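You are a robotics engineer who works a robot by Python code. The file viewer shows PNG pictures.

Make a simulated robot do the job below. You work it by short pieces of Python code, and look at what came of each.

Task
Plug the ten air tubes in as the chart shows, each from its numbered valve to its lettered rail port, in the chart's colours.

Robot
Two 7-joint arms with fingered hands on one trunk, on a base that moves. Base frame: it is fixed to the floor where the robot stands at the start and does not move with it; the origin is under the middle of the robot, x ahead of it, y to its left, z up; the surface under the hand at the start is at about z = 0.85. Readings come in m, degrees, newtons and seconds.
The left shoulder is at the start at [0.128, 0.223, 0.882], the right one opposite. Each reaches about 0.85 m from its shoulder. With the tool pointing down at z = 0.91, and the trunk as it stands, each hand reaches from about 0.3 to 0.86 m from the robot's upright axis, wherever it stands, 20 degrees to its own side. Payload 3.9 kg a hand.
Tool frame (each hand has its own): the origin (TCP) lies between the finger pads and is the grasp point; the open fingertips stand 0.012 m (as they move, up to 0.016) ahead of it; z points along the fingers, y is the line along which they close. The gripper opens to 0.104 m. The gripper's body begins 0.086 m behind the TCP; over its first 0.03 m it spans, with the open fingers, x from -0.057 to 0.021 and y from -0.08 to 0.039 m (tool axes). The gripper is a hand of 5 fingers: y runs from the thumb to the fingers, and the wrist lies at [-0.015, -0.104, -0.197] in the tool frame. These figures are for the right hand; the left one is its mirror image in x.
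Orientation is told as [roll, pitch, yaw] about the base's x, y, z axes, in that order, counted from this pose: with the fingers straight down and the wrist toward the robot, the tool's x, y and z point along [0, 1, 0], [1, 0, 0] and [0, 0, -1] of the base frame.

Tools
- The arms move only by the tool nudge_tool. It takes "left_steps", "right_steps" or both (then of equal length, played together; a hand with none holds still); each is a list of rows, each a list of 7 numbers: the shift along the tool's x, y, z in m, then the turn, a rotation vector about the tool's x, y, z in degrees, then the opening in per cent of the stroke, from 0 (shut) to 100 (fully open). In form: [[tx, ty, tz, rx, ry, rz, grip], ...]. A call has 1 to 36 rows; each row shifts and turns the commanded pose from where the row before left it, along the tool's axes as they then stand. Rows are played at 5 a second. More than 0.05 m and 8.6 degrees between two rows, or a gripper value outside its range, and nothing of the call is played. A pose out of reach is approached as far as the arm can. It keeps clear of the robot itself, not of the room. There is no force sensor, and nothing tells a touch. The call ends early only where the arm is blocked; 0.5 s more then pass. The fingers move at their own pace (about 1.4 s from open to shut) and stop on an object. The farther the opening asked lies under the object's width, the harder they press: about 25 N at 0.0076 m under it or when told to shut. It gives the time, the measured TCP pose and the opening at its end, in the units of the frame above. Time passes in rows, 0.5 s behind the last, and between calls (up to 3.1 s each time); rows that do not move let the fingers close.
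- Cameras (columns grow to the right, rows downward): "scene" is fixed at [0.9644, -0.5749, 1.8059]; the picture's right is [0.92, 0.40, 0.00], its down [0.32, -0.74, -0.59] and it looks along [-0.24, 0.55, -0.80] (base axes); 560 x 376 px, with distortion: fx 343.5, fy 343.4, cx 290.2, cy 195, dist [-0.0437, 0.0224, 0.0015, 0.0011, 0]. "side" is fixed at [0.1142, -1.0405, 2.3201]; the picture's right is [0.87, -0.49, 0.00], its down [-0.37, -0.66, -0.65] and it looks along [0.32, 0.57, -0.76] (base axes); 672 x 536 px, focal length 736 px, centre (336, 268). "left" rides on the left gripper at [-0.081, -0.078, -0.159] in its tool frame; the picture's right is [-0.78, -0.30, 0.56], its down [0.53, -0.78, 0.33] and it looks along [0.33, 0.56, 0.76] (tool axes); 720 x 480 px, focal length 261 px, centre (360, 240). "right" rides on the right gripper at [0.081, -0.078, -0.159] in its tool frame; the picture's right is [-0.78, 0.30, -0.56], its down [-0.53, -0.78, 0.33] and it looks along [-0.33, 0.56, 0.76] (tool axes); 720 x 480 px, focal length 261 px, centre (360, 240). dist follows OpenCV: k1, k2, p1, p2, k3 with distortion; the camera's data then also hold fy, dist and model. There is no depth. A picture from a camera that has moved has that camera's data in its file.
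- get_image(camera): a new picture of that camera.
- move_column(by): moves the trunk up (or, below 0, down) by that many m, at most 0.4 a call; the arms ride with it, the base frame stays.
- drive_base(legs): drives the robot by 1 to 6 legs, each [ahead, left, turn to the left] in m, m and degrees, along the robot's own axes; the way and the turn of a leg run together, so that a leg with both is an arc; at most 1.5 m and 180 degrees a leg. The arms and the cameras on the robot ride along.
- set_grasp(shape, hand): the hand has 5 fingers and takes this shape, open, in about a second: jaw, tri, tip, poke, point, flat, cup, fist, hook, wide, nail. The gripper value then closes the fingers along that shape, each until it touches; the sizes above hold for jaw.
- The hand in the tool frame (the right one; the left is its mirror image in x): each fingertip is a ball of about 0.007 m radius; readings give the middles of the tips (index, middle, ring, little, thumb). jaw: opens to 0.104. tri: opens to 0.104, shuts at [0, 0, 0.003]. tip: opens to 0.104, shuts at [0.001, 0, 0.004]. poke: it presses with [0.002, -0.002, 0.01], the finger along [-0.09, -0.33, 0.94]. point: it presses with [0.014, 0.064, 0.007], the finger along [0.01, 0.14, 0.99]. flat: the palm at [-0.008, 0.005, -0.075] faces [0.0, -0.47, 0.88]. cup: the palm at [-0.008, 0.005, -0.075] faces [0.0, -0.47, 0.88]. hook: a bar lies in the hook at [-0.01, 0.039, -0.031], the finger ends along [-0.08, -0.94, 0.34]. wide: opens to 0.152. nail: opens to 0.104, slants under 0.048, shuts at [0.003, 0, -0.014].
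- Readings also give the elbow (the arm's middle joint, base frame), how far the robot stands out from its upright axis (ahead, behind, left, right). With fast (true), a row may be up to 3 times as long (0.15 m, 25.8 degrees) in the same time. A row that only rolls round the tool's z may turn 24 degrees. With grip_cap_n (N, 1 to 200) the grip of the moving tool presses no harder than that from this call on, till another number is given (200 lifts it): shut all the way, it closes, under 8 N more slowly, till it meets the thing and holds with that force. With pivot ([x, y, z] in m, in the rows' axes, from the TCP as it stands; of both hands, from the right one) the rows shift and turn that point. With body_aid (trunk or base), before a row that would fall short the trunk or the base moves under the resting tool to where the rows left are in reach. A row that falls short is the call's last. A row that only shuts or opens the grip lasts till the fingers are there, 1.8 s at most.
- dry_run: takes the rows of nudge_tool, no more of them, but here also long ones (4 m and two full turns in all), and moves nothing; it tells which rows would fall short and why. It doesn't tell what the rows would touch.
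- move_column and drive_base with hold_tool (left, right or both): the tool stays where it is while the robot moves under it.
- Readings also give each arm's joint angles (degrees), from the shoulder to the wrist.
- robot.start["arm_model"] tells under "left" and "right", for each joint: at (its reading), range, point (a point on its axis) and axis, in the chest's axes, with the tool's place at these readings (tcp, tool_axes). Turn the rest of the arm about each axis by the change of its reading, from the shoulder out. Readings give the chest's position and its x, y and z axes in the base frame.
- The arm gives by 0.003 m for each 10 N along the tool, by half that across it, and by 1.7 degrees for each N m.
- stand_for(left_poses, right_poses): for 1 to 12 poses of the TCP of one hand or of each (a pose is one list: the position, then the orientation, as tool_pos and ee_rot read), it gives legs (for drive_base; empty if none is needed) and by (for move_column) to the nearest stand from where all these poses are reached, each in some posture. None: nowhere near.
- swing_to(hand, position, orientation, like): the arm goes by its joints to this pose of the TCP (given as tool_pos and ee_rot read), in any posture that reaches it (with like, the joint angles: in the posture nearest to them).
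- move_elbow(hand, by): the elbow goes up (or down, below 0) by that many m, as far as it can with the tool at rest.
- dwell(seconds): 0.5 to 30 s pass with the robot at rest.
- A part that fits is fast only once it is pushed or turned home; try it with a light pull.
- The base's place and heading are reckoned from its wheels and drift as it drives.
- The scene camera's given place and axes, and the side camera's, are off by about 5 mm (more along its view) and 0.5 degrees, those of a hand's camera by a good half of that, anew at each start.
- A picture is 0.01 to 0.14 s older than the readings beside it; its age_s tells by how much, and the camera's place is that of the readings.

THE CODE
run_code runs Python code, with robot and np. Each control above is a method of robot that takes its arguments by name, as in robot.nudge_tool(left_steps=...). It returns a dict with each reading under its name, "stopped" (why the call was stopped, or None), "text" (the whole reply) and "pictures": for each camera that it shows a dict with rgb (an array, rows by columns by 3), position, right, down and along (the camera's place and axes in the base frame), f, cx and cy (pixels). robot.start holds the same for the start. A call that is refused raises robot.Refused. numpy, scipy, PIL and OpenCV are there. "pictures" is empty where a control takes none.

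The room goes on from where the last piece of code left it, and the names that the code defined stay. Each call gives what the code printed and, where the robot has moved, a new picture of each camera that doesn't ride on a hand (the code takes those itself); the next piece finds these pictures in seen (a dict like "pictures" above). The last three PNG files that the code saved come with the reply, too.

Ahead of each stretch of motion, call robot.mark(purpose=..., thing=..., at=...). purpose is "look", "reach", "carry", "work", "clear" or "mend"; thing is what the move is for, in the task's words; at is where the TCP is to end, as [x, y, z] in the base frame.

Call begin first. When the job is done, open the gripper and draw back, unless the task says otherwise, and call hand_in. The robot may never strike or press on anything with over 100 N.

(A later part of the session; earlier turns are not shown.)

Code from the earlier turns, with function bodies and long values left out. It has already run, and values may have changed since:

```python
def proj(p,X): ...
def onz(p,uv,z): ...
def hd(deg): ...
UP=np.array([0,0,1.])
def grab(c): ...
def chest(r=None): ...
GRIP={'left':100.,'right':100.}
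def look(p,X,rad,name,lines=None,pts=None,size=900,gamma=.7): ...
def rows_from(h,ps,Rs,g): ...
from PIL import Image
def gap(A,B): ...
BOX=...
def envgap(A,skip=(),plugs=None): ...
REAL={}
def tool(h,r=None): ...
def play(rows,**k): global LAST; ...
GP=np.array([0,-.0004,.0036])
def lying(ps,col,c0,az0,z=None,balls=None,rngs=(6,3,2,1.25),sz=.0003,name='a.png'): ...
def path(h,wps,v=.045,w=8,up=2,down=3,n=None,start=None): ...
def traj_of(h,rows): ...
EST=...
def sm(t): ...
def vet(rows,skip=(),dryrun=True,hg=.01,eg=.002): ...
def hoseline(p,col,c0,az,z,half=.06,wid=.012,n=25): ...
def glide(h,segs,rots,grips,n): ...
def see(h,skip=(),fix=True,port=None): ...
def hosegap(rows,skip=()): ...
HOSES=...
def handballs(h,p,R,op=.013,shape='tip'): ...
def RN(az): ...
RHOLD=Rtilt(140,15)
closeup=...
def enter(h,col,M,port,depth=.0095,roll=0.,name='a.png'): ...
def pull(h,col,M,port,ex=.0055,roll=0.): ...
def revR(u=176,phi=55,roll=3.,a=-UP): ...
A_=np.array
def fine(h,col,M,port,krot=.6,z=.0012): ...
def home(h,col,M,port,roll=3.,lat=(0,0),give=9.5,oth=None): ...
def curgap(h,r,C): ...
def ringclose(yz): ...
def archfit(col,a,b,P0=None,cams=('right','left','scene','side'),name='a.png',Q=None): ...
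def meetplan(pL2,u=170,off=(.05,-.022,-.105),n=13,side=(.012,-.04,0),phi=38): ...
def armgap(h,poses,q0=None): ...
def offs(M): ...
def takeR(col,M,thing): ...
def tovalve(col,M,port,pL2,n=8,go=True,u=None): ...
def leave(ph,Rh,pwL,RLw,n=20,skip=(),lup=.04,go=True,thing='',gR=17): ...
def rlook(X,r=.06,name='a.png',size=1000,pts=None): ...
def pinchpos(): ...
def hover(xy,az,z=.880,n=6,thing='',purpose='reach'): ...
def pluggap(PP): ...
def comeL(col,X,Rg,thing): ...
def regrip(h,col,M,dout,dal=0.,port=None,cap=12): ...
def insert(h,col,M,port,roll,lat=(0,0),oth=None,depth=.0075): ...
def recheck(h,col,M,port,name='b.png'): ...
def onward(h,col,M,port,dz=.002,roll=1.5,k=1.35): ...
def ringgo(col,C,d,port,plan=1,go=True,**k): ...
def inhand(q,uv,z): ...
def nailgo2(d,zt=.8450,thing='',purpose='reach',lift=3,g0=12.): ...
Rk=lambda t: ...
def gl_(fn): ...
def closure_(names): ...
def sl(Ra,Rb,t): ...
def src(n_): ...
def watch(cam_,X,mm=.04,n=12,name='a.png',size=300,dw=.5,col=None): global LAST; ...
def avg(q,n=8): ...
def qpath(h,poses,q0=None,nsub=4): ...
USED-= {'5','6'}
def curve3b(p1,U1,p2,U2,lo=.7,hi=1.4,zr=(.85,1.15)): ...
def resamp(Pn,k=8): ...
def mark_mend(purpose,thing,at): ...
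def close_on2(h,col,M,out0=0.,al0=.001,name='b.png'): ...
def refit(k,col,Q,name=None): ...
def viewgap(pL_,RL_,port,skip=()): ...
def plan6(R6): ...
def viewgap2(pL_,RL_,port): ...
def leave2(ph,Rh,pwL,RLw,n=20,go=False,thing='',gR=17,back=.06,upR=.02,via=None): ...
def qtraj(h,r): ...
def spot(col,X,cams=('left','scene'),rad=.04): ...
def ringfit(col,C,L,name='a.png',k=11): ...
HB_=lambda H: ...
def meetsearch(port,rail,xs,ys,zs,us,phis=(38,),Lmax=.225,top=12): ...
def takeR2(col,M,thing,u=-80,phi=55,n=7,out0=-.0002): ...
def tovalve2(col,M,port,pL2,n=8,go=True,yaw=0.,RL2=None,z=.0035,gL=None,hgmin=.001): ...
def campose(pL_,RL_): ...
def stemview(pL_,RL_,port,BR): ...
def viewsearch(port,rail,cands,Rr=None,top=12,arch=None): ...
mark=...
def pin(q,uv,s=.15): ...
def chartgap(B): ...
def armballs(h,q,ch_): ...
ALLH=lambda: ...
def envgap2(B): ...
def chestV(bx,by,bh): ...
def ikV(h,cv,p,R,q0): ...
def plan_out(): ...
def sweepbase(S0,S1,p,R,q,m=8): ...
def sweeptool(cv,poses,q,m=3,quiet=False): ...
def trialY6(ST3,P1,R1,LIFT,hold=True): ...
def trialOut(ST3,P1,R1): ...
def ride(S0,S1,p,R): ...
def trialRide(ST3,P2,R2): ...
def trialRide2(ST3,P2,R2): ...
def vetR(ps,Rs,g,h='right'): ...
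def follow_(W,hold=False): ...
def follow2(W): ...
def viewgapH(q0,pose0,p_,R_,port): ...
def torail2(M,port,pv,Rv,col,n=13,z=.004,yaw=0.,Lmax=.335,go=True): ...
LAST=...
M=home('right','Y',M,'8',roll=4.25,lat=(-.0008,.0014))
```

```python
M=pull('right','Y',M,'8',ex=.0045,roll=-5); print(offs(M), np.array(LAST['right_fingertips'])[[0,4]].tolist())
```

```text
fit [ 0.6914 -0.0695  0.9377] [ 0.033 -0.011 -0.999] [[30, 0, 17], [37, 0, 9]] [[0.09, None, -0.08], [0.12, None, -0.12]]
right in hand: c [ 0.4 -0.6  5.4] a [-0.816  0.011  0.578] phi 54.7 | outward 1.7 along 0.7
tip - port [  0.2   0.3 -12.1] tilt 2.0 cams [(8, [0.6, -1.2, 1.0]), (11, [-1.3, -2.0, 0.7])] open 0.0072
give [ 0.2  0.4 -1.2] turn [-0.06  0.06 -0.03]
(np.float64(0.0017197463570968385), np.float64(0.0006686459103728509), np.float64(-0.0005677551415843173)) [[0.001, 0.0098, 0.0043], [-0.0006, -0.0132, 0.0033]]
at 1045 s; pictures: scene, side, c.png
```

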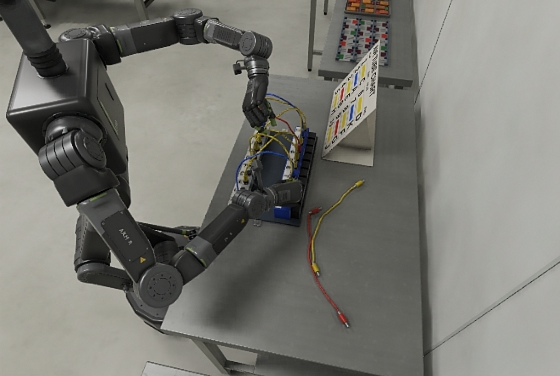

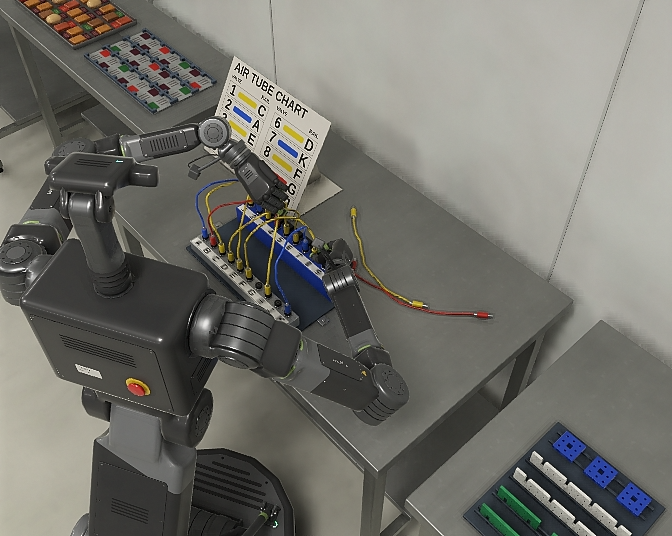

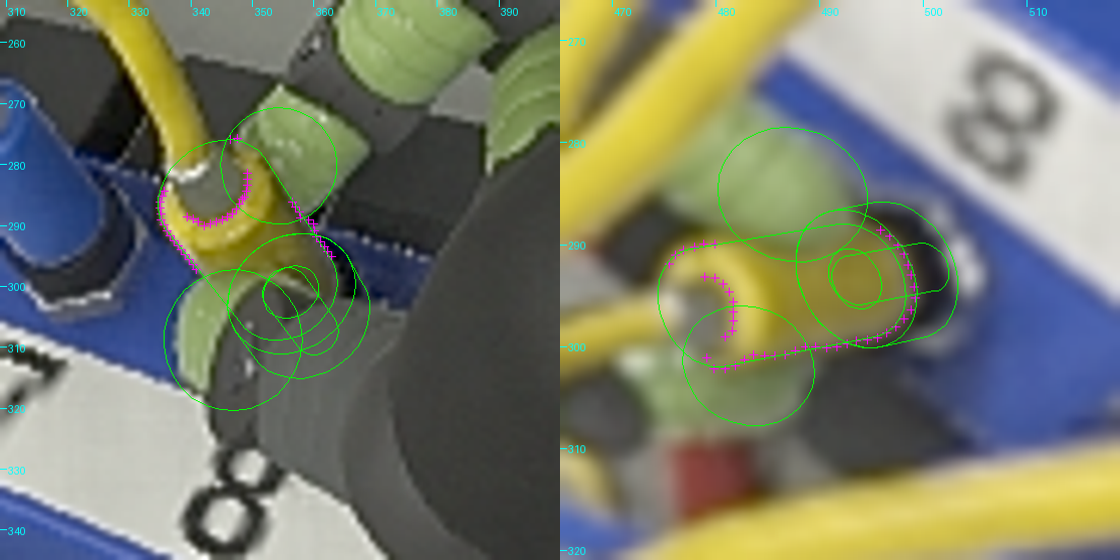

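```python
USED.add('8')
HOSES['8']=archfit('Y','F','8',Q=M['Q']+[grab('scene'),grab('side')])
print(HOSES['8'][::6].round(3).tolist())
qs=avg(grab('scene')); qd=avg(grab('side'))
i1=look(qs,A_([.86,-.22,.857]),85,None,size=900); i2=look(qd,A_([.86,-.22,.857]),100,None,size=900)
W_=Image.new('RGB',(1800,900)); W_.paste(i1.resize((900,900)),(0,0)); W_.paste(i2.resize((900,900)),(900,0)); W_.save('b.png')
for n in ['hoseline','pinchpos','nailgo2','naildown','nailshut','RN','hover','lying','rlook','comeL','arcp','trialOut','vetR','sweeptool']: src(n)
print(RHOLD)
```

```text
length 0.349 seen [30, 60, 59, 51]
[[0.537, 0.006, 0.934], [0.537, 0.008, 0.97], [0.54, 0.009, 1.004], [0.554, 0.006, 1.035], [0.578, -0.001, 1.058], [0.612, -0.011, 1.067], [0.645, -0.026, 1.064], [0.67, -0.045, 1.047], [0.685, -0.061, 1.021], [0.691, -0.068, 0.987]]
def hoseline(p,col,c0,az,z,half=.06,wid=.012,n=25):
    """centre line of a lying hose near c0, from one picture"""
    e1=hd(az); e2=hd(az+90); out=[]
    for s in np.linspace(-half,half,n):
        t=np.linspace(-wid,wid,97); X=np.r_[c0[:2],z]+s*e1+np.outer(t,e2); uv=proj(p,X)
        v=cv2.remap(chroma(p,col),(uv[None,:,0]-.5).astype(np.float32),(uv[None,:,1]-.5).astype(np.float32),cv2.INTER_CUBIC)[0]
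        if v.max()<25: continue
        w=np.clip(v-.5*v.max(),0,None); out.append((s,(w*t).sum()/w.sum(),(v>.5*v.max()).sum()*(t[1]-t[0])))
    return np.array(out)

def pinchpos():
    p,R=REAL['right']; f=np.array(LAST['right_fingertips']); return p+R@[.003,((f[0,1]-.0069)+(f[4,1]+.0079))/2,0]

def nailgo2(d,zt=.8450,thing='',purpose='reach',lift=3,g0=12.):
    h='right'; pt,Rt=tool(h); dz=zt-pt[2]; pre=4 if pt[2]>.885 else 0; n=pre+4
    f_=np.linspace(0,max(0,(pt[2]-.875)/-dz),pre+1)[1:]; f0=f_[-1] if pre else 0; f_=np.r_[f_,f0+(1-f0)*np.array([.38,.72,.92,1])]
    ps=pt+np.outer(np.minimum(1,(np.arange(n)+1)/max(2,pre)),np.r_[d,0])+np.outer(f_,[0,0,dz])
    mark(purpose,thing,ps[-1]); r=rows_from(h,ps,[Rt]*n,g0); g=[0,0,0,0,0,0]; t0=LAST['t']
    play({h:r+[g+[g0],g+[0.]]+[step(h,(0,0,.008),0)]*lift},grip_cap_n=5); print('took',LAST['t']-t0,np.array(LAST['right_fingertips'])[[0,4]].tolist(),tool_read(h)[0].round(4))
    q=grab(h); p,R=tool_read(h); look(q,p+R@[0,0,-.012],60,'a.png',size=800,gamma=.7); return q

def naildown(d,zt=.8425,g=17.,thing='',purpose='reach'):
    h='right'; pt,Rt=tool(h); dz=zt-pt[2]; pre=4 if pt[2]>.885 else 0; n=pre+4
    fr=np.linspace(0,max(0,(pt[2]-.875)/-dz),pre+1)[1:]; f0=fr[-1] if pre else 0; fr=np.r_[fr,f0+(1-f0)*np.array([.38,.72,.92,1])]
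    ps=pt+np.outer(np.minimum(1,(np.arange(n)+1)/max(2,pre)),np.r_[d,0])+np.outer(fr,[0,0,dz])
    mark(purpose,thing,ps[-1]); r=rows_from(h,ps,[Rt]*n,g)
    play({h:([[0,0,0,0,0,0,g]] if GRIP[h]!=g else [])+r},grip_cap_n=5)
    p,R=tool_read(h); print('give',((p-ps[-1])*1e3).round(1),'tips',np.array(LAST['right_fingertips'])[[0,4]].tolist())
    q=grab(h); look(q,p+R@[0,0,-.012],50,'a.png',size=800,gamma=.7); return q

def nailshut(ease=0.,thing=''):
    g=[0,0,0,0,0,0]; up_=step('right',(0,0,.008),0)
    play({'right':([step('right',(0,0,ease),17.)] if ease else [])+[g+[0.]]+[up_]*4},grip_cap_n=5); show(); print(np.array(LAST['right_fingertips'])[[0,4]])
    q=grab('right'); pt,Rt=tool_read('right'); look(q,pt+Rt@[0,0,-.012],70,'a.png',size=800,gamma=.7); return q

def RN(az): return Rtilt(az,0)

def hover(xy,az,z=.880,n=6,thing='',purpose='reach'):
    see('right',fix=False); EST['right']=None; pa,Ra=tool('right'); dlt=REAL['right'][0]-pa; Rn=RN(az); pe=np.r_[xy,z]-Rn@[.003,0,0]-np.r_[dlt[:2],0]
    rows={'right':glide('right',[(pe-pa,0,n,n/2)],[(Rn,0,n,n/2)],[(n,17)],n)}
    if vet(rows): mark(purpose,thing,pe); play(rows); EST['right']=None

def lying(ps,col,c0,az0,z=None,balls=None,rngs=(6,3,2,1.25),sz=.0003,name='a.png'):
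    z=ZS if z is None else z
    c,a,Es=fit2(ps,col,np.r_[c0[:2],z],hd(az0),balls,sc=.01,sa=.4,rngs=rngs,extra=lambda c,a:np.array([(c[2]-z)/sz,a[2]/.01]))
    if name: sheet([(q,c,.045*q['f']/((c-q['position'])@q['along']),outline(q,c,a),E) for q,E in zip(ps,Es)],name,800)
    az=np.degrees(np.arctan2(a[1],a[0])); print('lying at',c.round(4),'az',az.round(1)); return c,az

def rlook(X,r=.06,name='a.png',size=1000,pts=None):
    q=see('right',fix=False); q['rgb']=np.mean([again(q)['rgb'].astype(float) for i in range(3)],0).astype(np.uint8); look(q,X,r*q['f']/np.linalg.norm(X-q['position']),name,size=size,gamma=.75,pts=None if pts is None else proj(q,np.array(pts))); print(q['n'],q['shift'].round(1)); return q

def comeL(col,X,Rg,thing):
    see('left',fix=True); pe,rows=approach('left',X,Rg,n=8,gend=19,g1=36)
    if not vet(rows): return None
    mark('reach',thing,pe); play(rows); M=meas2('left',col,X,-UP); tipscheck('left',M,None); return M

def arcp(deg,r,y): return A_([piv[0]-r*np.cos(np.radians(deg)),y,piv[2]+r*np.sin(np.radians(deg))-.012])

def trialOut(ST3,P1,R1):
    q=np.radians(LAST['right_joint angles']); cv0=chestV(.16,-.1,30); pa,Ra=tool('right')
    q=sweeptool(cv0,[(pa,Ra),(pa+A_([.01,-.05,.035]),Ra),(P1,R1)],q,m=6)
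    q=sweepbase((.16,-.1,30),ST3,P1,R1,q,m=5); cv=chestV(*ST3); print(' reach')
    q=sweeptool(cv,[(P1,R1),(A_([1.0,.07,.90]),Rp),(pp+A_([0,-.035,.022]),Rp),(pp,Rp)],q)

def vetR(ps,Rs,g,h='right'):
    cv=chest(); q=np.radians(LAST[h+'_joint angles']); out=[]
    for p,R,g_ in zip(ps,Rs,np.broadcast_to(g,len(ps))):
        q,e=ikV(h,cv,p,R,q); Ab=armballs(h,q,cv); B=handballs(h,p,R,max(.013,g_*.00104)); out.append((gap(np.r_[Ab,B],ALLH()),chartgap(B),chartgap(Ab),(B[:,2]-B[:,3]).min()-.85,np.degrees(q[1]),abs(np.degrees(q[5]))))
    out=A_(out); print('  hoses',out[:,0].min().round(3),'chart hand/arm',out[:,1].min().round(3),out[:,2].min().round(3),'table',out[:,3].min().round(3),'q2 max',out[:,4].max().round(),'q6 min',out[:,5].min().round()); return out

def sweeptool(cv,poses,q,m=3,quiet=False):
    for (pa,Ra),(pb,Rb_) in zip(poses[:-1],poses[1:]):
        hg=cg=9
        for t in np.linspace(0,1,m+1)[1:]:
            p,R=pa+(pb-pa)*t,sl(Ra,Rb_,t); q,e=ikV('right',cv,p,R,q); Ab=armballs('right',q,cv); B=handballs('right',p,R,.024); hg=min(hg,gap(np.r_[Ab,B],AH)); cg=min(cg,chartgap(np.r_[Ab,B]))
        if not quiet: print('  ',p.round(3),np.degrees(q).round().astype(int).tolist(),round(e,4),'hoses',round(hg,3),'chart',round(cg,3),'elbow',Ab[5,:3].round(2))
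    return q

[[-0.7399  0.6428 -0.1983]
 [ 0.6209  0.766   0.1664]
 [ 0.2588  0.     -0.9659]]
at 1045 s; pictures: a.png, b.png
```

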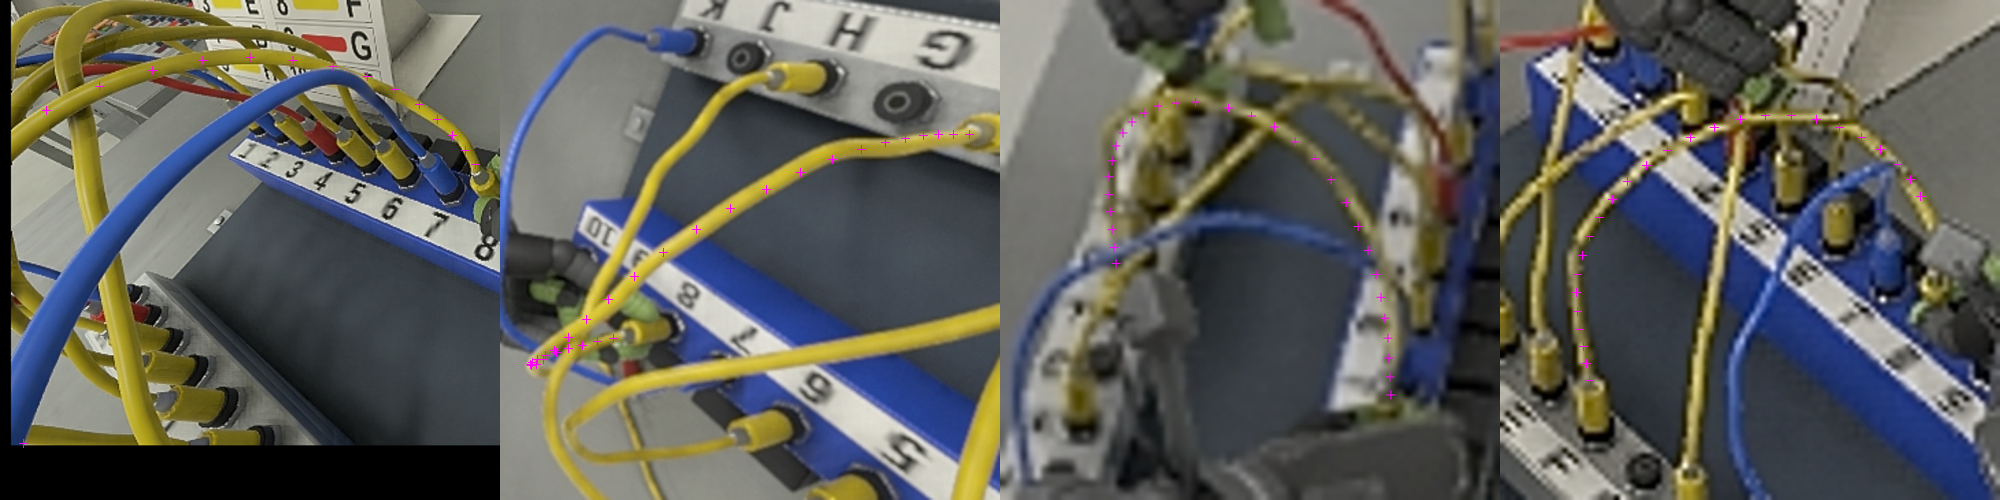

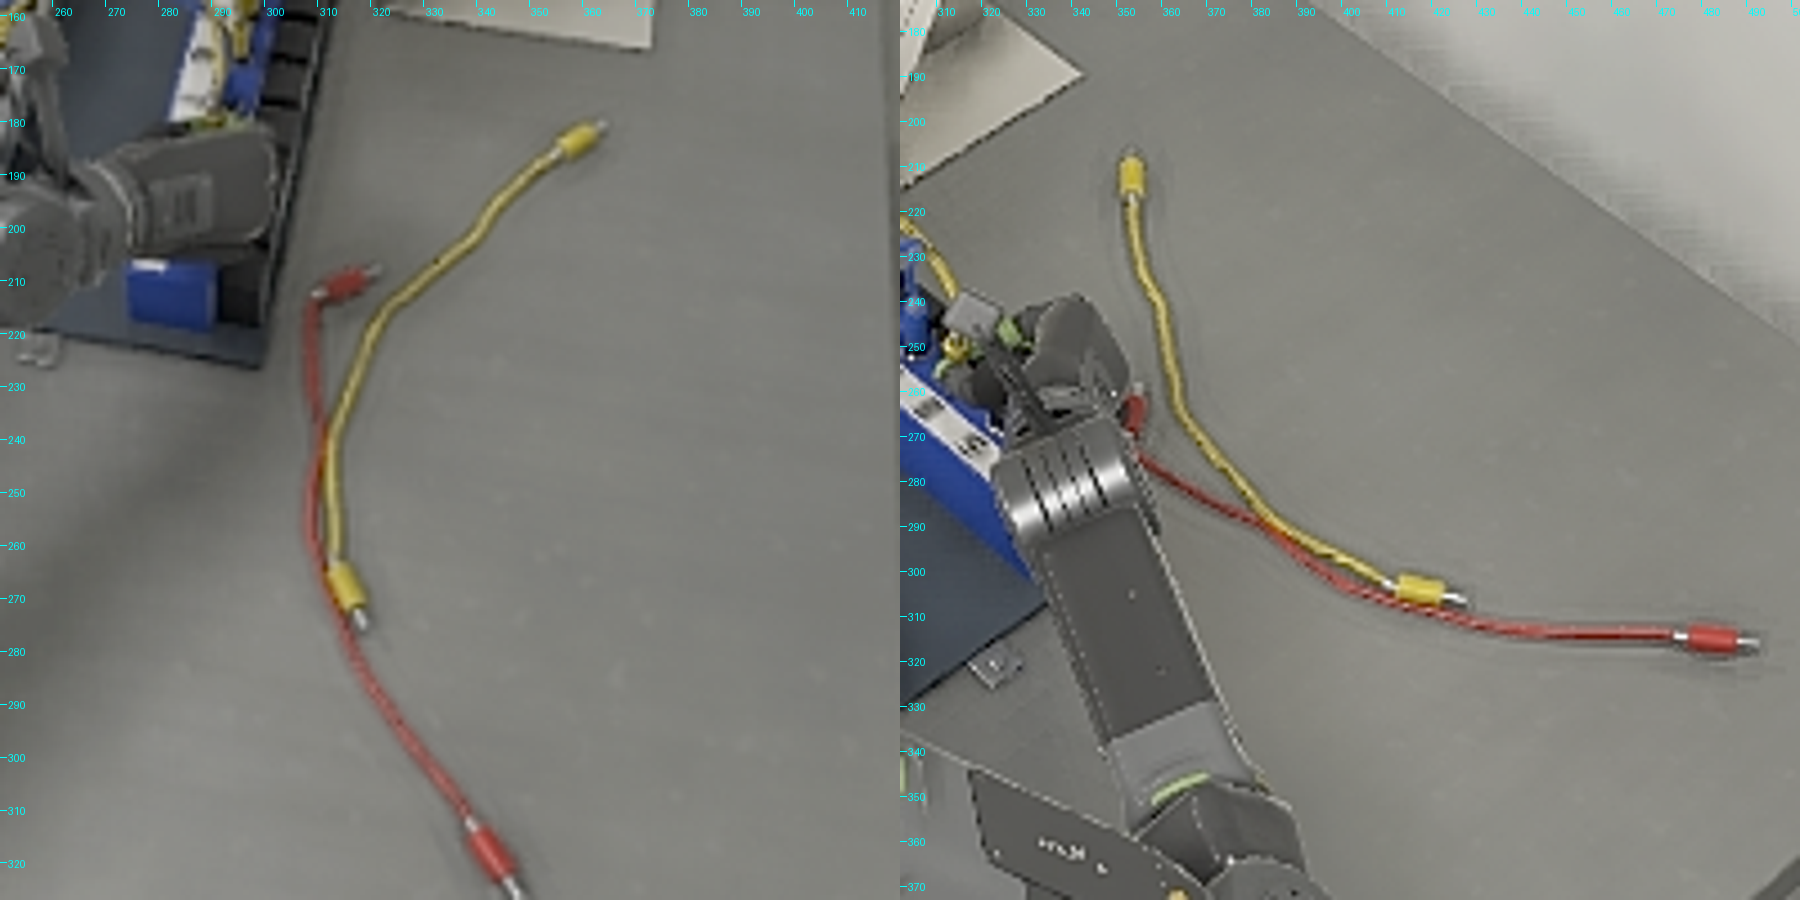

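```python
c0=onz(qs,(343,319),.857); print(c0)
cb,azb=lying([qs,qd],'R',c0,-52)
HL=hoseline(qs,'R',cb-hd(azb)*.05,azb+180,.854,half=.028,wid=.012,n=15); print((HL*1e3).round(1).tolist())
pin0=cb-hd(azb)*.0305; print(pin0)
for az in (125,130):
    Rn=RN(az)
    for z in (.893,.845):
        p=np.r_[pin0[:2],z]-Rn@[.003,0,0]; q,e=ikV('right',chest(),p,Rn,np.radians([40,50,-40,40,60,-40,20])); print(az,z,np.degrees(q).round(),round(e,4))
print(chest()[0],LAST['right_joint angles']); src('revR'); src('torail2'); src('viewgapH'); src('path')
```

```text
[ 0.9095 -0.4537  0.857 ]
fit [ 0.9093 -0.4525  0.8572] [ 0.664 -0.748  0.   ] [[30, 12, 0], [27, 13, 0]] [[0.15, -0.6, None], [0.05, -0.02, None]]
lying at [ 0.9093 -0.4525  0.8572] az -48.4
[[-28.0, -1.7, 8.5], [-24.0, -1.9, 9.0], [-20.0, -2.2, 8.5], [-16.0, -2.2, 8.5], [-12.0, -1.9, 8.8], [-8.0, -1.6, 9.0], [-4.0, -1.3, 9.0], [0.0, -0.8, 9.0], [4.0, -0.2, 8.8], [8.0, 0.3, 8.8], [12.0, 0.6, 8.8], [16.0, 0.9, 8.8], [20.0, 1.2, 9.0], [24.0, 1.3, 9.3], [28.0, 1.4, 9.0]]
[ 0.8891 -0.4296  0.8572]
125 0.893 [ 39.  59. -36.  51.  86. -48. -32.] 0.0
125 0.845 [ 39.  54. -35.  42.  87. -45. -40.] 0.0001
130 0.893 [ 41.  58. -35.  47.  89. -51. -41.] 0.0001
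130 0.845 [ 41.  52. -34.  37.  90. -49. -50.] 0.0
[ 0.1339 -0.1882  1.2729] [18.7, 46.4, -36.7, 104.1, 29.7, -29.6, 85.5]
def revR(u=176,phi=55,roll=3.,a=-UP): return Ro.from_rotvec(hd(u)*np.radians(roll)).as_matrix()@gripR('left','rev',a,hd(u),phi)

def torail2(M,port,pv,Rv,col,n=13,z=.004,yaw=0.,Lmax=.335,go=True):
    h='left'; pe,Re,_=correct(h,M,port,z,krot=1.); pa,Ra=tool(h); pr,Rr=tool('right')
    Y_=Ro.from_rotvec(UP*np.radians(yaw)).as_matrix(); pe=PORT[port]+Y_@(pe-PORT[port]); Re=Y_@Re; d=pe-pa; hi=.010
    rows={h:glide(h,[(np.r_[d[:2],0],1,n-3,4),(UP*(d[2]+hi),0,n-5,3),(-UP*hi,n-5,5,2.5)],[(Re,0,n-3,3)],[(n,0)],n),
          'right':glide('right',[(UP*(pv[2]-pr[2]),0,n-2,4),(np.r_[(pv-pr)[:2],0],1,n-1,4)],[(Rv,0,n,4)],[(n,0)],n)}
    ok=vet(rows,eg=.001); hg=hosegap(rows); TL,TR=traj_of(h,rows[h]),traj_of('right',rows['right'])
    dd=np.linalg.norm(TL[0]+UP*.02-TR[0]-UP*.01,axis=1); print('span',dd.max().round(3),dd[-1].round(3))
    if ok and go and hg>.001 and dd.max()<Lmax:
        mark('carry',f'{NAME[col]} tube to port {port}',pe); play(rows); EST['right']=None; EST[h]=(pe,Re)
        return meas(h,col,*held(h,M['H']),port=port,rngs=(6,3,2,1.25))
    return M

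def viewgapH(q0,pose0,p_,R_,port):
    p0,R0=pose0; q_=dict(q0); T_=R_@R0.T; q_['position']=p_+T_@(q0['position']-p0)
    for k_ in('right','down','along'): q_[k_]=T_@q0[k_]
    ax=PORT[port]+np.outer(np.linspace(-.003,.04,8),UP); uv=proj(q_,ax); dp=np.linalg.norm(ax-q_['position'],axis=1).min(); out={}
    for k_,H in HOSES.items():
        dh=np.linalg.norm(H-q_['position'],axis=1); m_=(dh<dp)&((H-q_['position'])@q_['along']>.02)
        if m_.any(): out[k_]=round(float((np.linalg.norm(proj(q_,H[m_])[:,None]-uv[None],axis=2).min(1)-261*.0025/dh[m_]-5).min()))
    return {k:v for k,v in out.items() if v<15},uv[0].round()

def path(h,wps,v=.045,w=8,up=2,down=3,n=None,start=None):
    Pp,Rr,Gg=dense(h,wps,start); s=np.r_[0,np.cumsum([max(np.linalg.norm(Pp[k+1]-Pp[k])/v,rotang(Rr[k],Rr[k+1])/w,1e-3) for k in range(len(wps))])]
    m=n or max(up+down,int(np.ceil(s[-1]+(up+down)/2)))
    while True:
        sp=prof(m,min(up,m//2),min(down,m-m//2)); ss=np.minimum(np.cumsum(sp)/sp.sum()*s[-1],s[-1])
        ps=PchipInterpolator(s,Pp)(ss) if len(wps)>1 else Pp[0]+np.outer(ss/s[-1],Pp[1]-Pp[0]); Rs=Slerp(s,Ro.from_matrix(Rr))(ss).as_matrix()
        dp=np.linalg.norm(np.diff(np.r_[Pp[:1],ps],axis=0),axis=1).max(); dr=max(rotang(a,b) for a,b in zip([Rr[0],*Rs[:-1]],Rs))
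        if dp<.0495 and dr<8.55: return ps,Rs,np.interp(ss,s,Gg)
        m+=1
at 1045 s; pictures: a.png
```

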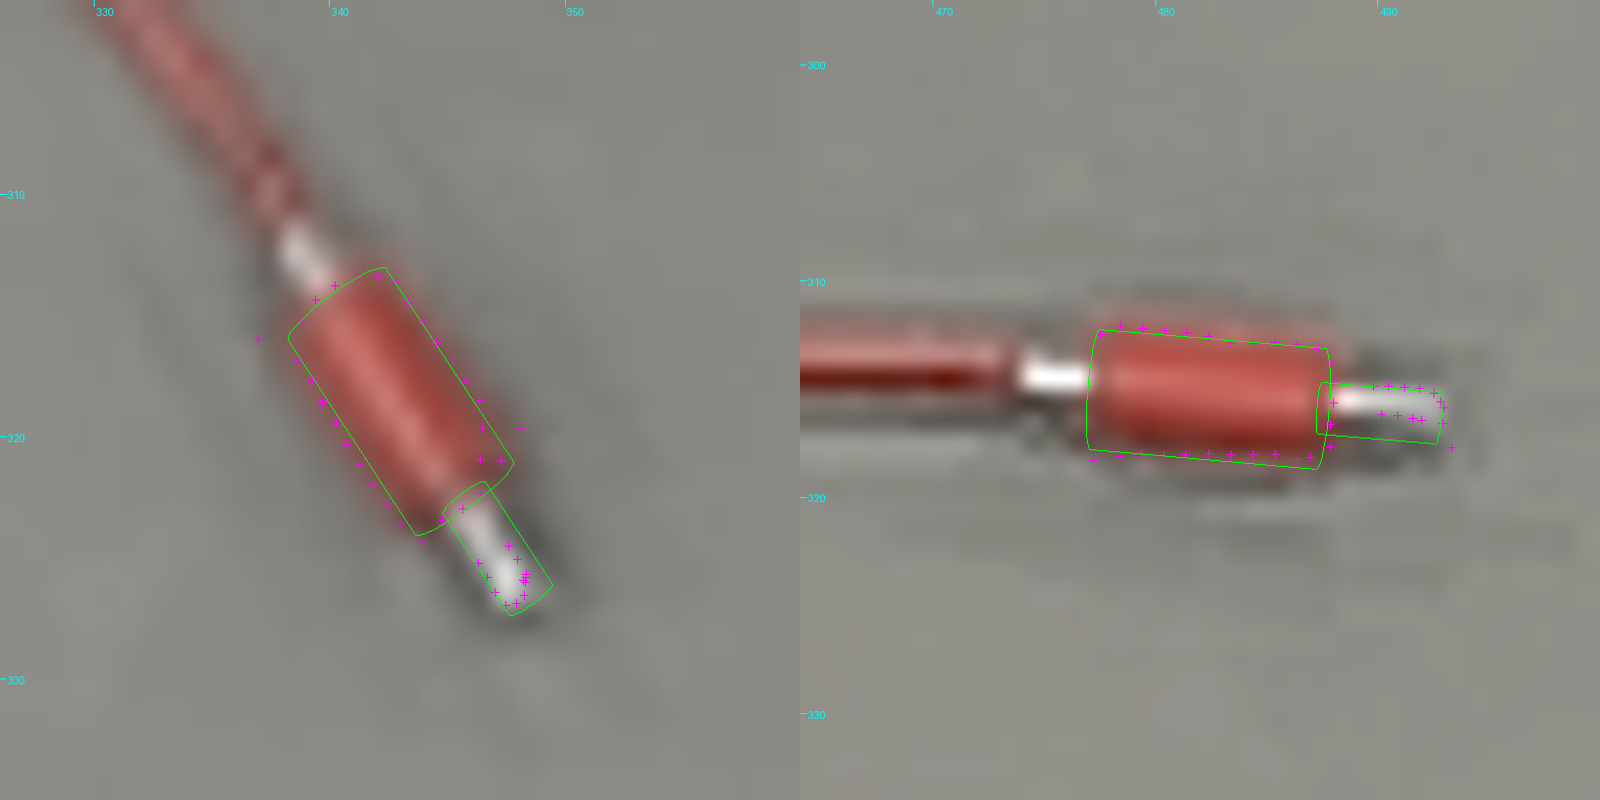

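```python
see('right',fix=True); see('left',fix=True); EST['right']=EST['left']=None
pa,Ra=tool('right'); pL,RL=tool('left')
B=handballs('right',pa,Ra,.104); print('open gap hoses',gap(B,ALLH()).round(3),'env',envgap(B,('8',)).round(3))
def plan_next(pin0,az,XP,n=17,uL=176,gR=100):
    pa,Ra=tool('right'); pL,RL=tool('left'); g0=GRIP['right']; GRIP['right']=gR
    Rn=RN(az); pe=np.r_[pin0[:2],.893]-Rn@[.003,0,0]; bk=-Ra[:,2]*.06*A_([1,1,.6])+UP*.02; d=pe-pa-bk
    RLw=revR(uL); pwL=XP-RLw@GP-RLw[:,2]*.048; dL=pwL-pL
    rows={'right':glide('right',[(bk,0,6,3),(np.r_[d[:2],0],2,n-3,5),(UP*d[2],n-8,8,4)],[(Rn,1,n-2,4)],[(3,gR),(n-3,17),(n,17)],n),
          'left':glide('left',[(A_([dL[0],0,0]),0,10,4),(A_([0,dL[1],0]),3,n-4,4),(UP*dL[2],5,n-5,4)],[(RLw,2,n-2,4)],[(n-4,GRIP['left']),(n,44)],n)}
    GRIP['right']=g0
    return rows,pe,pwL
XPg=A_([.48,-.032,.995])
rows,pe,pwL=plan_next(pin0,130,XPg)
print(vet(rows,skip=('8',)),hosegap(rows)); print(qtraj('left',rows['left']).round().astype(int)); print(qtraj('right',rows['right']).round().astype(int))
_=vetR(*traj_of('right',rows['right']),[w[6] for w in rows['right']]); _=vetR(*traj_of('left',rows['left']),[w[6] for w in rows['left']],h='left')
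```

```text
open gap hoses 0.026 env 0.01
17 rows; hands gap 0.08 at 0 env {'right': (0.011, 0), 'left': (0.117, 16)}
  right margin 36.0 joint 4 jump 16.0 min|q6| 28.0 err 0.0001 end [46, 61, -50, 47, 99, -47, -42] row max 0.041 5.6
  left margin 8.0 joint 4 jump 9.0 min|q6| 24.0 err 0.0001 end [60, 51, -88, 135, 46, -24, -47] row max 0.031 2.3
  hoses {'right': (0.029, 0, '8'), 'left': (0.045, 0, '5')}
True 0.029
[[ 85  18 -80  81 119 -60 -99]
 [ 85  19 -80  84 119 -59 -98]
 [ 85  23 -80  90 118 -57 -95]
 [ 85  27 -81  98 116 -54 -91]
 [ 85  32 -82 107 114 -50 -87]
 [ 86  37 -83 115 110 -46 -82]
 [ 85  41 -84 123 105 -42 -77]
 [ 85  45 -86 128 100 -38 -73]
 [ 83  48 -88 132  93 -34 -69]
 [ 81  49 -90 134  86 -31 -65]
 [ 79  50 -91 135  78 -29 -61]
 [ 75  50 -92 135  70 -27 -57]
 [ 71  51 -91 136  61 -26 -53]
 [ 66  51 -90 136  54 -25 -50]
 [ 63  51 -89 136  49 -25 -48]
 [ 61  51 -88 135  47 -24 -47]
 [ 60  51 -88 135  46 -24 -47]]
[[ 19  47 -37 104  30 -30  85]
 [ 19  49 -37 105  32 -30  85]
 [ 21  53 -38 107  36 -30  84]
 [ 24  59 -40 108  42 -29  80]
 [ 28  65 -44 107  51 -28  72]
 [ 33  69 -49 104  61 -28  60]
 [ 38  71 -52 100  73 -28  45]
 [ 40  73 -53  95  84 -31  30]
 [ 42  74 -52  90  91 -35  16]
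 [ 43  73 -51  83  95 -39   4]
 [ 44  72 -51  76  98 -43  -7]
 [ 45  70 -50  68  98 -46 -18]
 [ 46  67 -50  61  98 -47 -27]
 [ 46  64 -50  55  98 -47 -34]
 [ 47  62 -50  50  99 -47 -39]
 [ 47  61 -50  48  99 -47 -42]
 [ 46  61 -50  47  99 -47 -42]]
  hoses 0.029 chart hand/arm 0.187 0.397 table 0.032 q2 max 74.0 q6 min 28.0
  hoses 0.045 chart hand/arm 0.29 0.359 table 0.163 q2 max 51.0 q6 min 24.0
at 1045 s; pictures: scene, side
```

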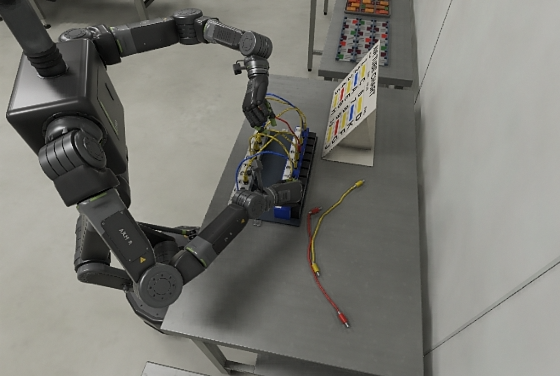

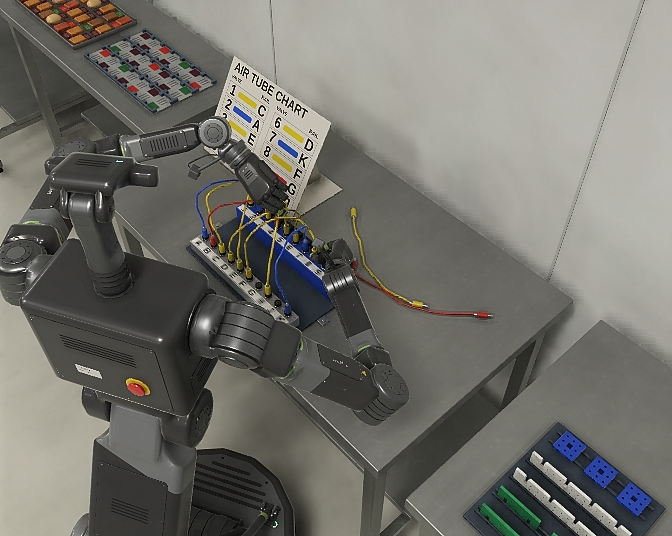

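```python
mark('clear','yellow tube in valve 8',pa-Ra[:,2]*.06*A_([1,1,.6])+UP*.02)
LAST=robot.set_grasp(shape='nail',hand='right'); GRIP['right']=100; EST['right']=None
XPg=A_([.484,-.032,.993])
rows,pe,pwL=plan_next(pin0,130,XPg)
if vet(rows,skip=('8',)) and hosegap(rows)>.01:
    mark('reach','red tube, hose at its outer plug',pe); play(rows); EST['right']=EST['left']=None
q=rlook(np.r_[pin0[:2],.855],.06,pts=[np.r_[pin0[:2],.855],cb])
print(tool('right')[0].round(4),REAL['right'][0].round(4))
```

```text
17 rows; hands gap 0.08 at 0 env {'right': (0.013, 0), 'left': (0.112, 16)}
  right margin 37.0 joint 4 jump 15.0 min|q6| 28.0 err 0.0001 end [47, 61, -50, 47, 99, -47, -42] row max 0.041 5.6
  left margin 9.0 joint 4 jump 9.0 min|q6| 24.0 err 0.0001 end [60, 51, -88, 134, 46, -24, -48] row max 0.03 2.3
  hoses {'right': (0.029, 0, '8'), 'left': (0.045, 0, '5')}
0 [0. 0. 0.]
[ 0.8891 -0.4338  0.8916] [ 0.8872 -0.4358  0.8927]
at 1051 s; pictures: scene, side, a.png
```

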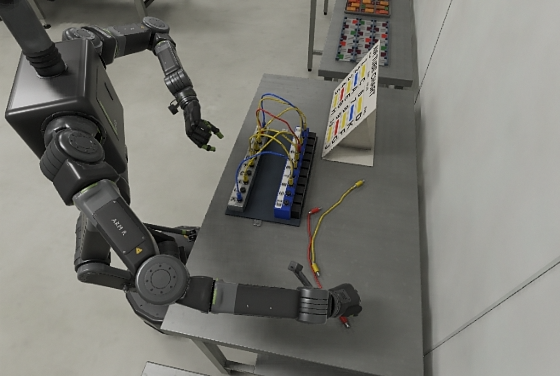

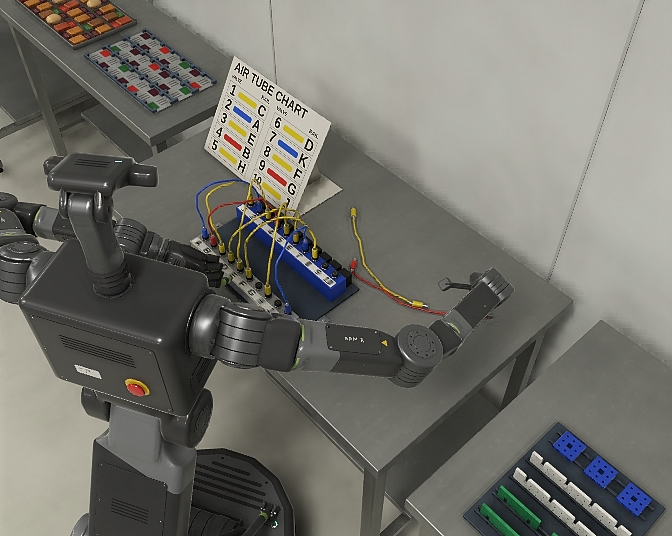

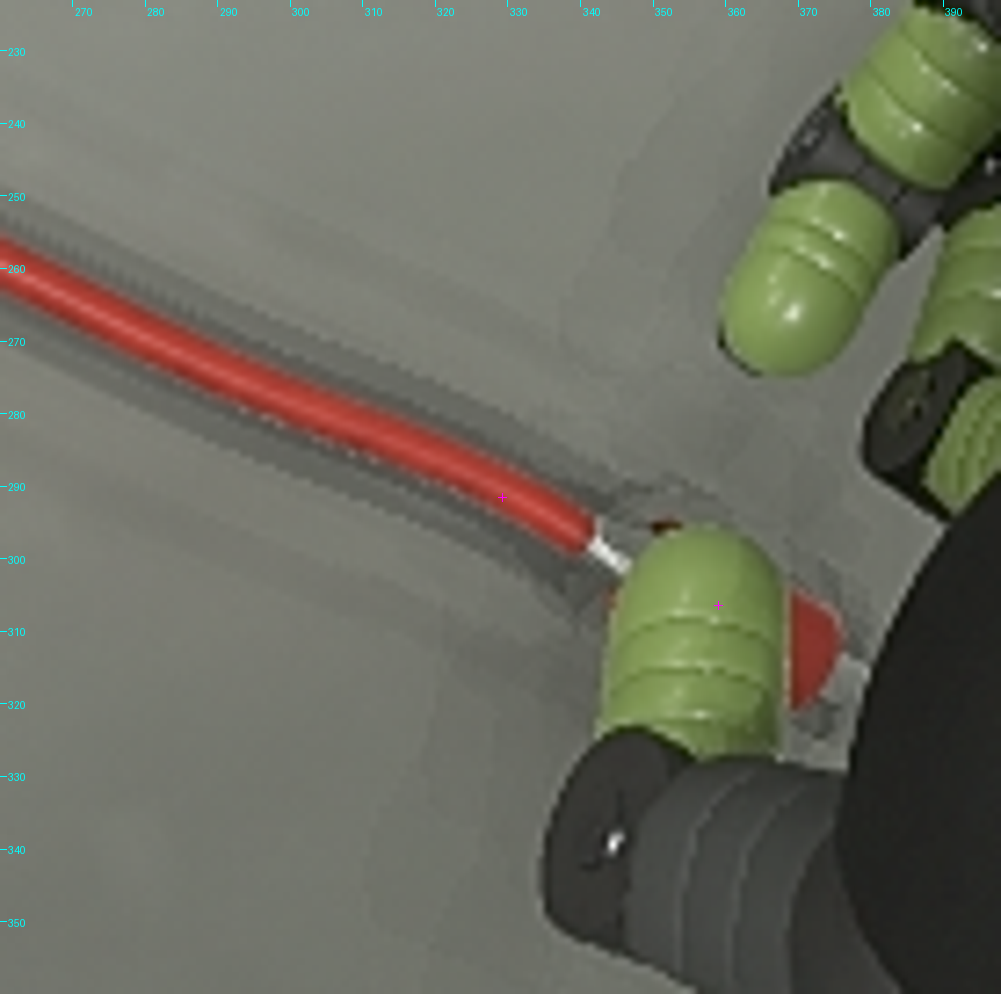

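```python
fe=onz(q,(340.8,297),.857); print(fe.round(4))
HL=hoseline(q,'R',fe+hd(130)*.022,130,.8555,half=.018,wid=.008,n=13); print((HL*1e3).round(1).tolist())
off=np.interp(-.0105,HL[:,0],HL[:,1]); tg=fe+hd(130)*.0115+hd(220)*off
pp_=pinchpos(); d=(tg-pp_)[:2]; print(tg.round(4),pp_.round(4),(d*1e3).round(1),np.array(LAST['right_fingertips'])[[0,4]].tolist())
```

```text
[ 0.8962 -0.438   0.857 ]
[[-18.0, -0.7, 5.0], [-15.0, -0.7, 5.0], [-12.0, -0.6, 5.2], [-9.0, -0.7, 5.2], [-6.0, -0.5, 4.8], [-3.0, -0.2, 4.8], [0.0, 0.3, 5.0], [3.0, 0.6, 4.8], [6.0, 0.9, 4.8], [9.0, 1.4, 5.0], [12.0, 1.9, 4.7], [15.0, 2.4, 5.0], [18.0, 2.8, 4.8]]
[ 0.8893 -0.4287  0.857 ] [ 0.8855 -0.4333  0.8927] [3.8 4.6] [[0.0029, 0.0163, -0.0132], [0.0021, -0.0167, -0.0152]]
at 1051 s; pictures: none, as the robot has not moved
```

```python
q=nailgo2(d,zt=.845,thing='red tube, hose at its outer plug',g0=14.)
```

```text
took 3.8999999999998636 [[0.0036, 0.0049, -0.0125], [0.0022, -0.0097, -0.0143]] [ 0.8934 -0.4305  0.8709]
at 1055 s; pictures: scene, side, a.png
```

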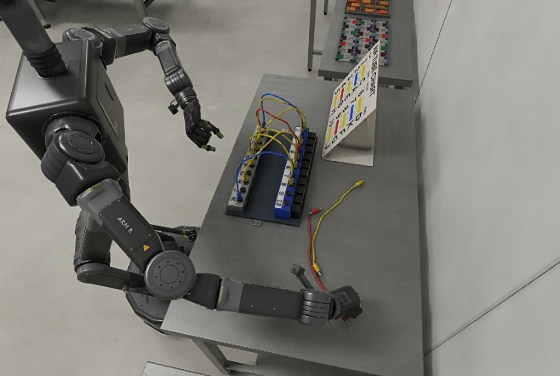

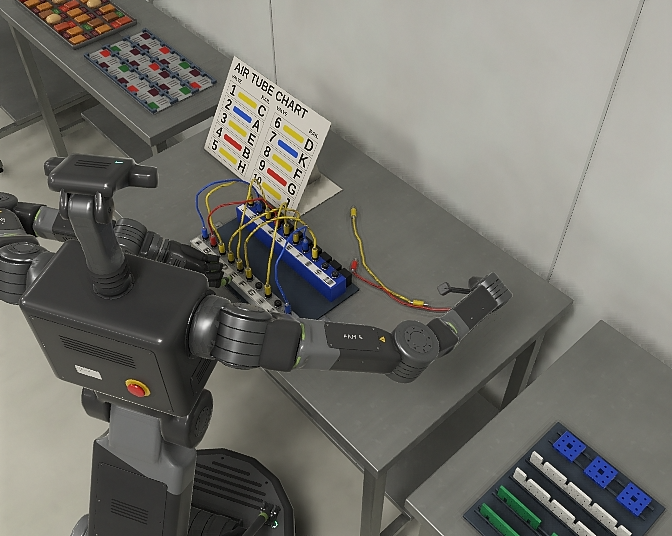

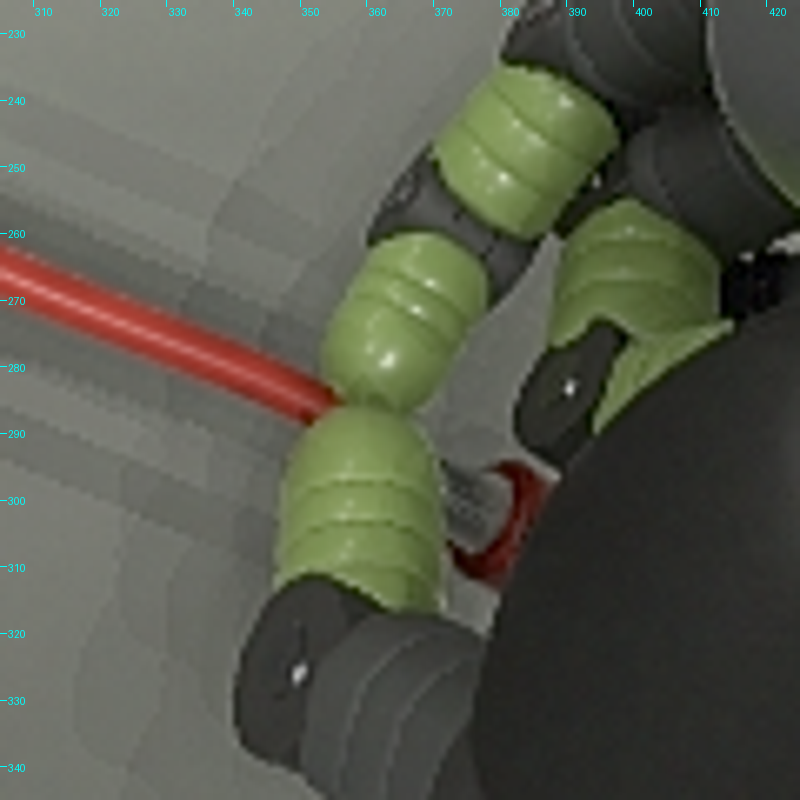

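```python
q=see('right',fix=False); p,R=REAL['right']
on=A_([tg+hd(130)*s for s in(-.01,0,.01,.02,.03,.04)]); on[:,2]=.8545
heldp=A_([p+R@[.003+s,-.002,-.007] for s in(-.01,0,.01,.02,.03,.04)])
i1=look(q,p,70,None,size=800,gamma=.7,pts=np.r_[proj(q,on),proj(q,heldp)])
print(proj(q,on).round().tolist(),proj(q,heldp).round().tolist())
qs2=avg(grab('scene'),4); qd2=avg(grab('side'),4)
i2=look(qs2,p,35,None,size=800,gamma=.7,pts=proj(qs2,np.r_[on,[cb]]))
i3=look(qd2,p,45,None,size=800,gamma=.7,pts=proj(qd2,np.r_[on,[cb]]))
W_=Image.new('RGB',(2100,700)); [W_.paste(i.resize((700,700)),(700*j,0)) for j,i in enumerate((i1,i2,i3))]; W_.save('a.png')
```

```text
[[349.0, 299.0], [339.0, 293.0], [328.0, 286.0], [317.0, 280.0], [306.0, 274.0], [294.0, 267.0]] [[367.0, 296.0], [356.0, 290.0], [344.0, 283.0], [333.0, 276.0], [320.0, 268.0], [308.0, 261.0]]
at 1055 s; pictures: none, as the robot has not moved
```

```python
import os; print(os.getcwd()); W_.save('chk.png')
```

```text
/workdir/runs/start0
at 1055 s; pictures: none, as the robot has not moved
```

View /workdir/runs/start0/chk.png

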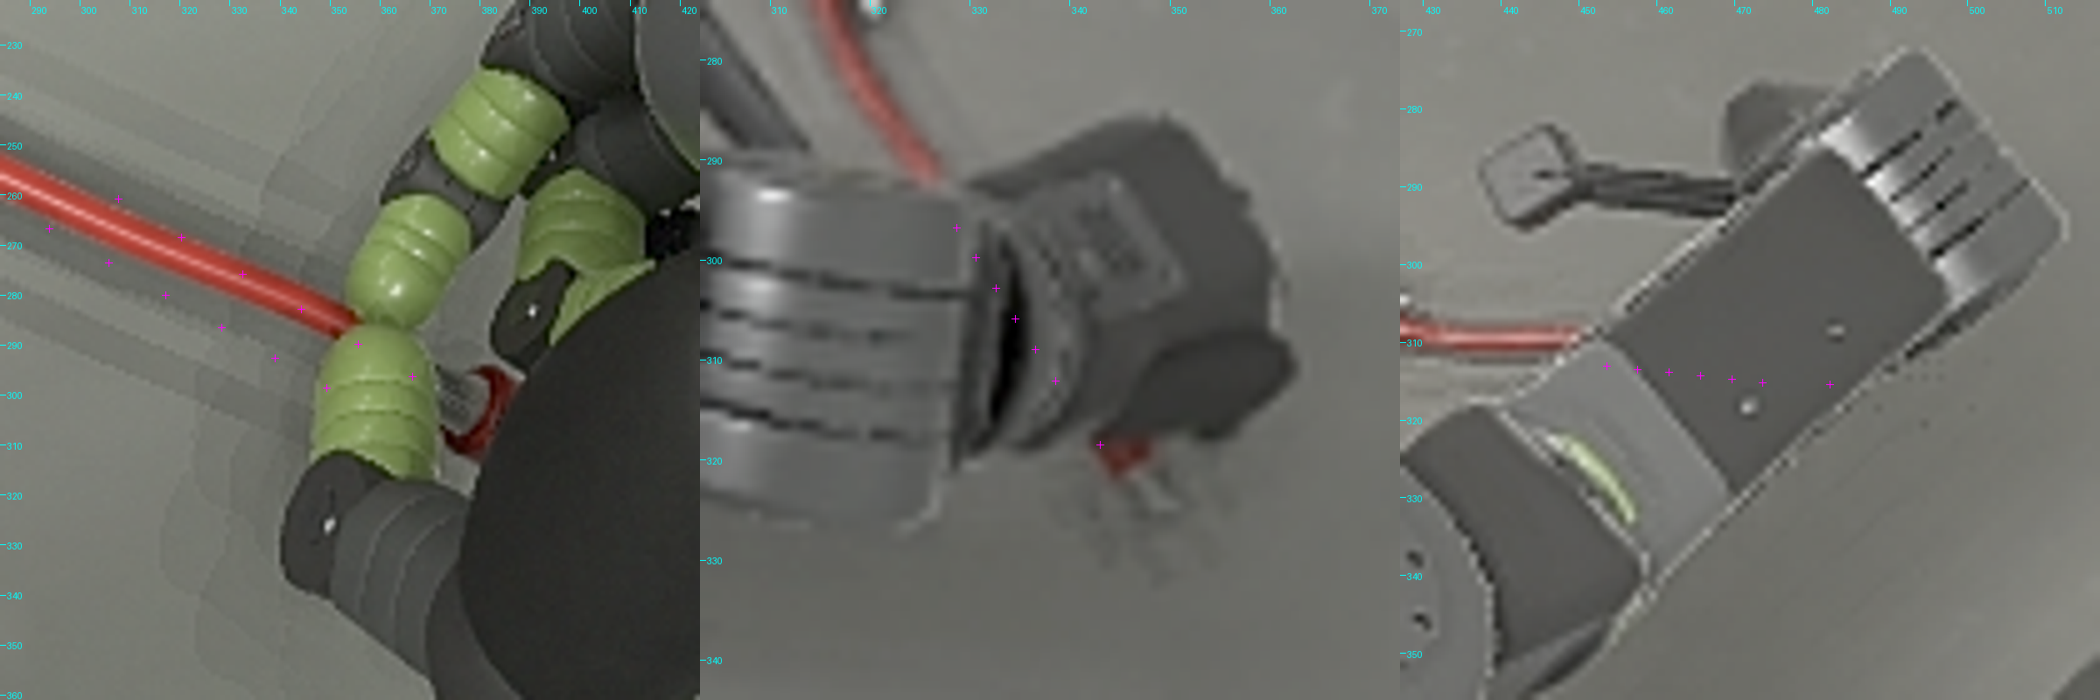

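```python
EST['right']=None; pa,Ra=tool('right')
OFFH=A_([-.054,.043,-.314]); pH=XPg-OFFH; print(pH)
W=[(A_([.86,-.39,.97]),Ra,0),(A_([.83,-.30,1.08]),sl(Ra,RHOLD,.25),0),(A_([.825,-.215,1.17]),sl(Ra,RHOLD,.5),0),(A_([.815,-.205,1.255]),sl(Ra,RHOLD,.75),0),(A_([.77,-.28,1.30]),RHOLD,0),(A_([.68,-.33,1.31]),RHOLD,0),(A_([.57,-.25,1.31]),RHOLD,0),(A_([.536,-.14,1.308]),RHOLD,0),(pH,RHOLD,0)]
P_=path('right',W,v=.034,w=6,up=3,down=7); rows={'right':rows_from('right',*P_)}
print(vet(rows)); _=vetR(*P_); print(qtraj('right',rows['right'])[::3].round().astype(int)); print(BOX)
```

```text
[ 0.538 -0.075  1.307]
34 rows; hands gap 0.218 at 33 env {'right': (0.013, 0)}
  right margin 15.0 joint 6 jump 8.0 min|q6| 47.0 err 0.0001 end [95, 41, -50, 115, 90, -95, 58] row max 0.039 1.7
True
  hoses 0.239 chart hand/arm 0.327 0.478 table 0.016 q2 max 78.0 q6 min 47.0
[[  45   58  -47   45   98  -47  -43]
 [  47   69  -50   66   91  -48  -23]
 [  54   71  -50   80   86  -58   -9]
 [  65   64  -49   82   82  -70    0]
 [  77   54  -49   76   81  -81    3]
 [  89   50  -47   69   85  -92    2]
 [  88   63  -41   79   96 -100    3]
 [  83   77  -36   99  107  -98   13]
 [  86   73  -35  117  108  -96   35]
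 [  92   57  -42  121  100  -97   52]
 [  94   45  -48  117   92  -96   57]
 [  95   41  -50  115   90  -95   58]]
[([0.428, -0.574, 0.8], [1.125, 0.617, 0.853]), ([0.494, -0.185, 0.85], [0.744, 0.235, 0.858]), ([0.658, -0.17, 0.85], [0.708, 0.22, 0.912]), ([0.7, -0.17, 0.85], [0.738, 0.22, 0.9]), ([0.502, -0.17, 0.85], [0.553, 0.22, 0.889])]
at 1055 s; pictures: scene, side
```

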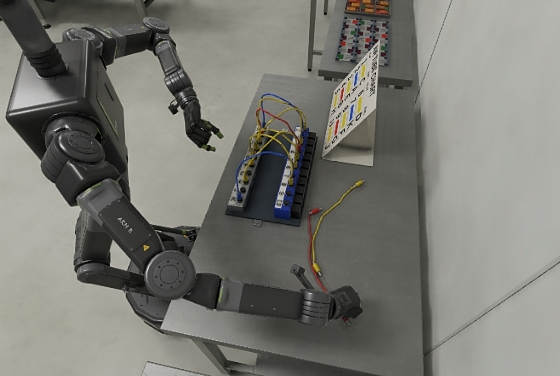

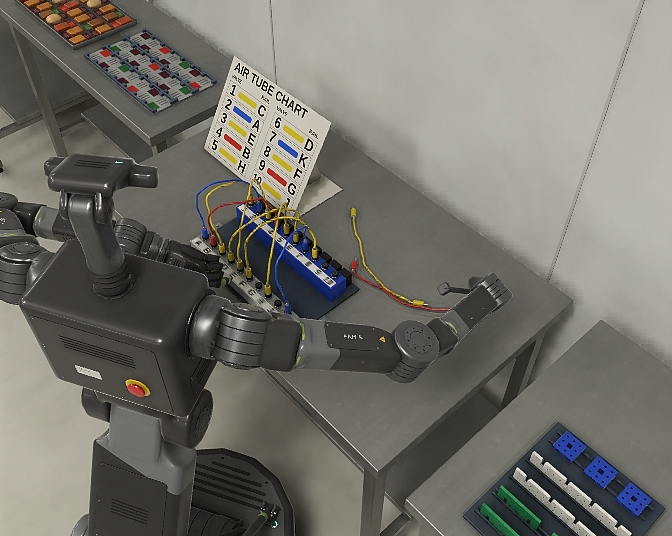

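```python
mark('carry','red tube, to hang its plug before port G',pH)
play(rows,grip_cap_n=12); EST['right']=None
print(np.array(LAST['right_fingertips'])[[0,4]].tolist())
LAST=robot.dwell(seconds=6)
q=see('left',fix=True); Image.fromarray(q['rgb']).save('a.png')
```

```text
[[0.0036, 0.0049, -0.0125], [0.002, -0.0092, -0.0137]]
at 1069 s; pictures: scene, side, a.png
```

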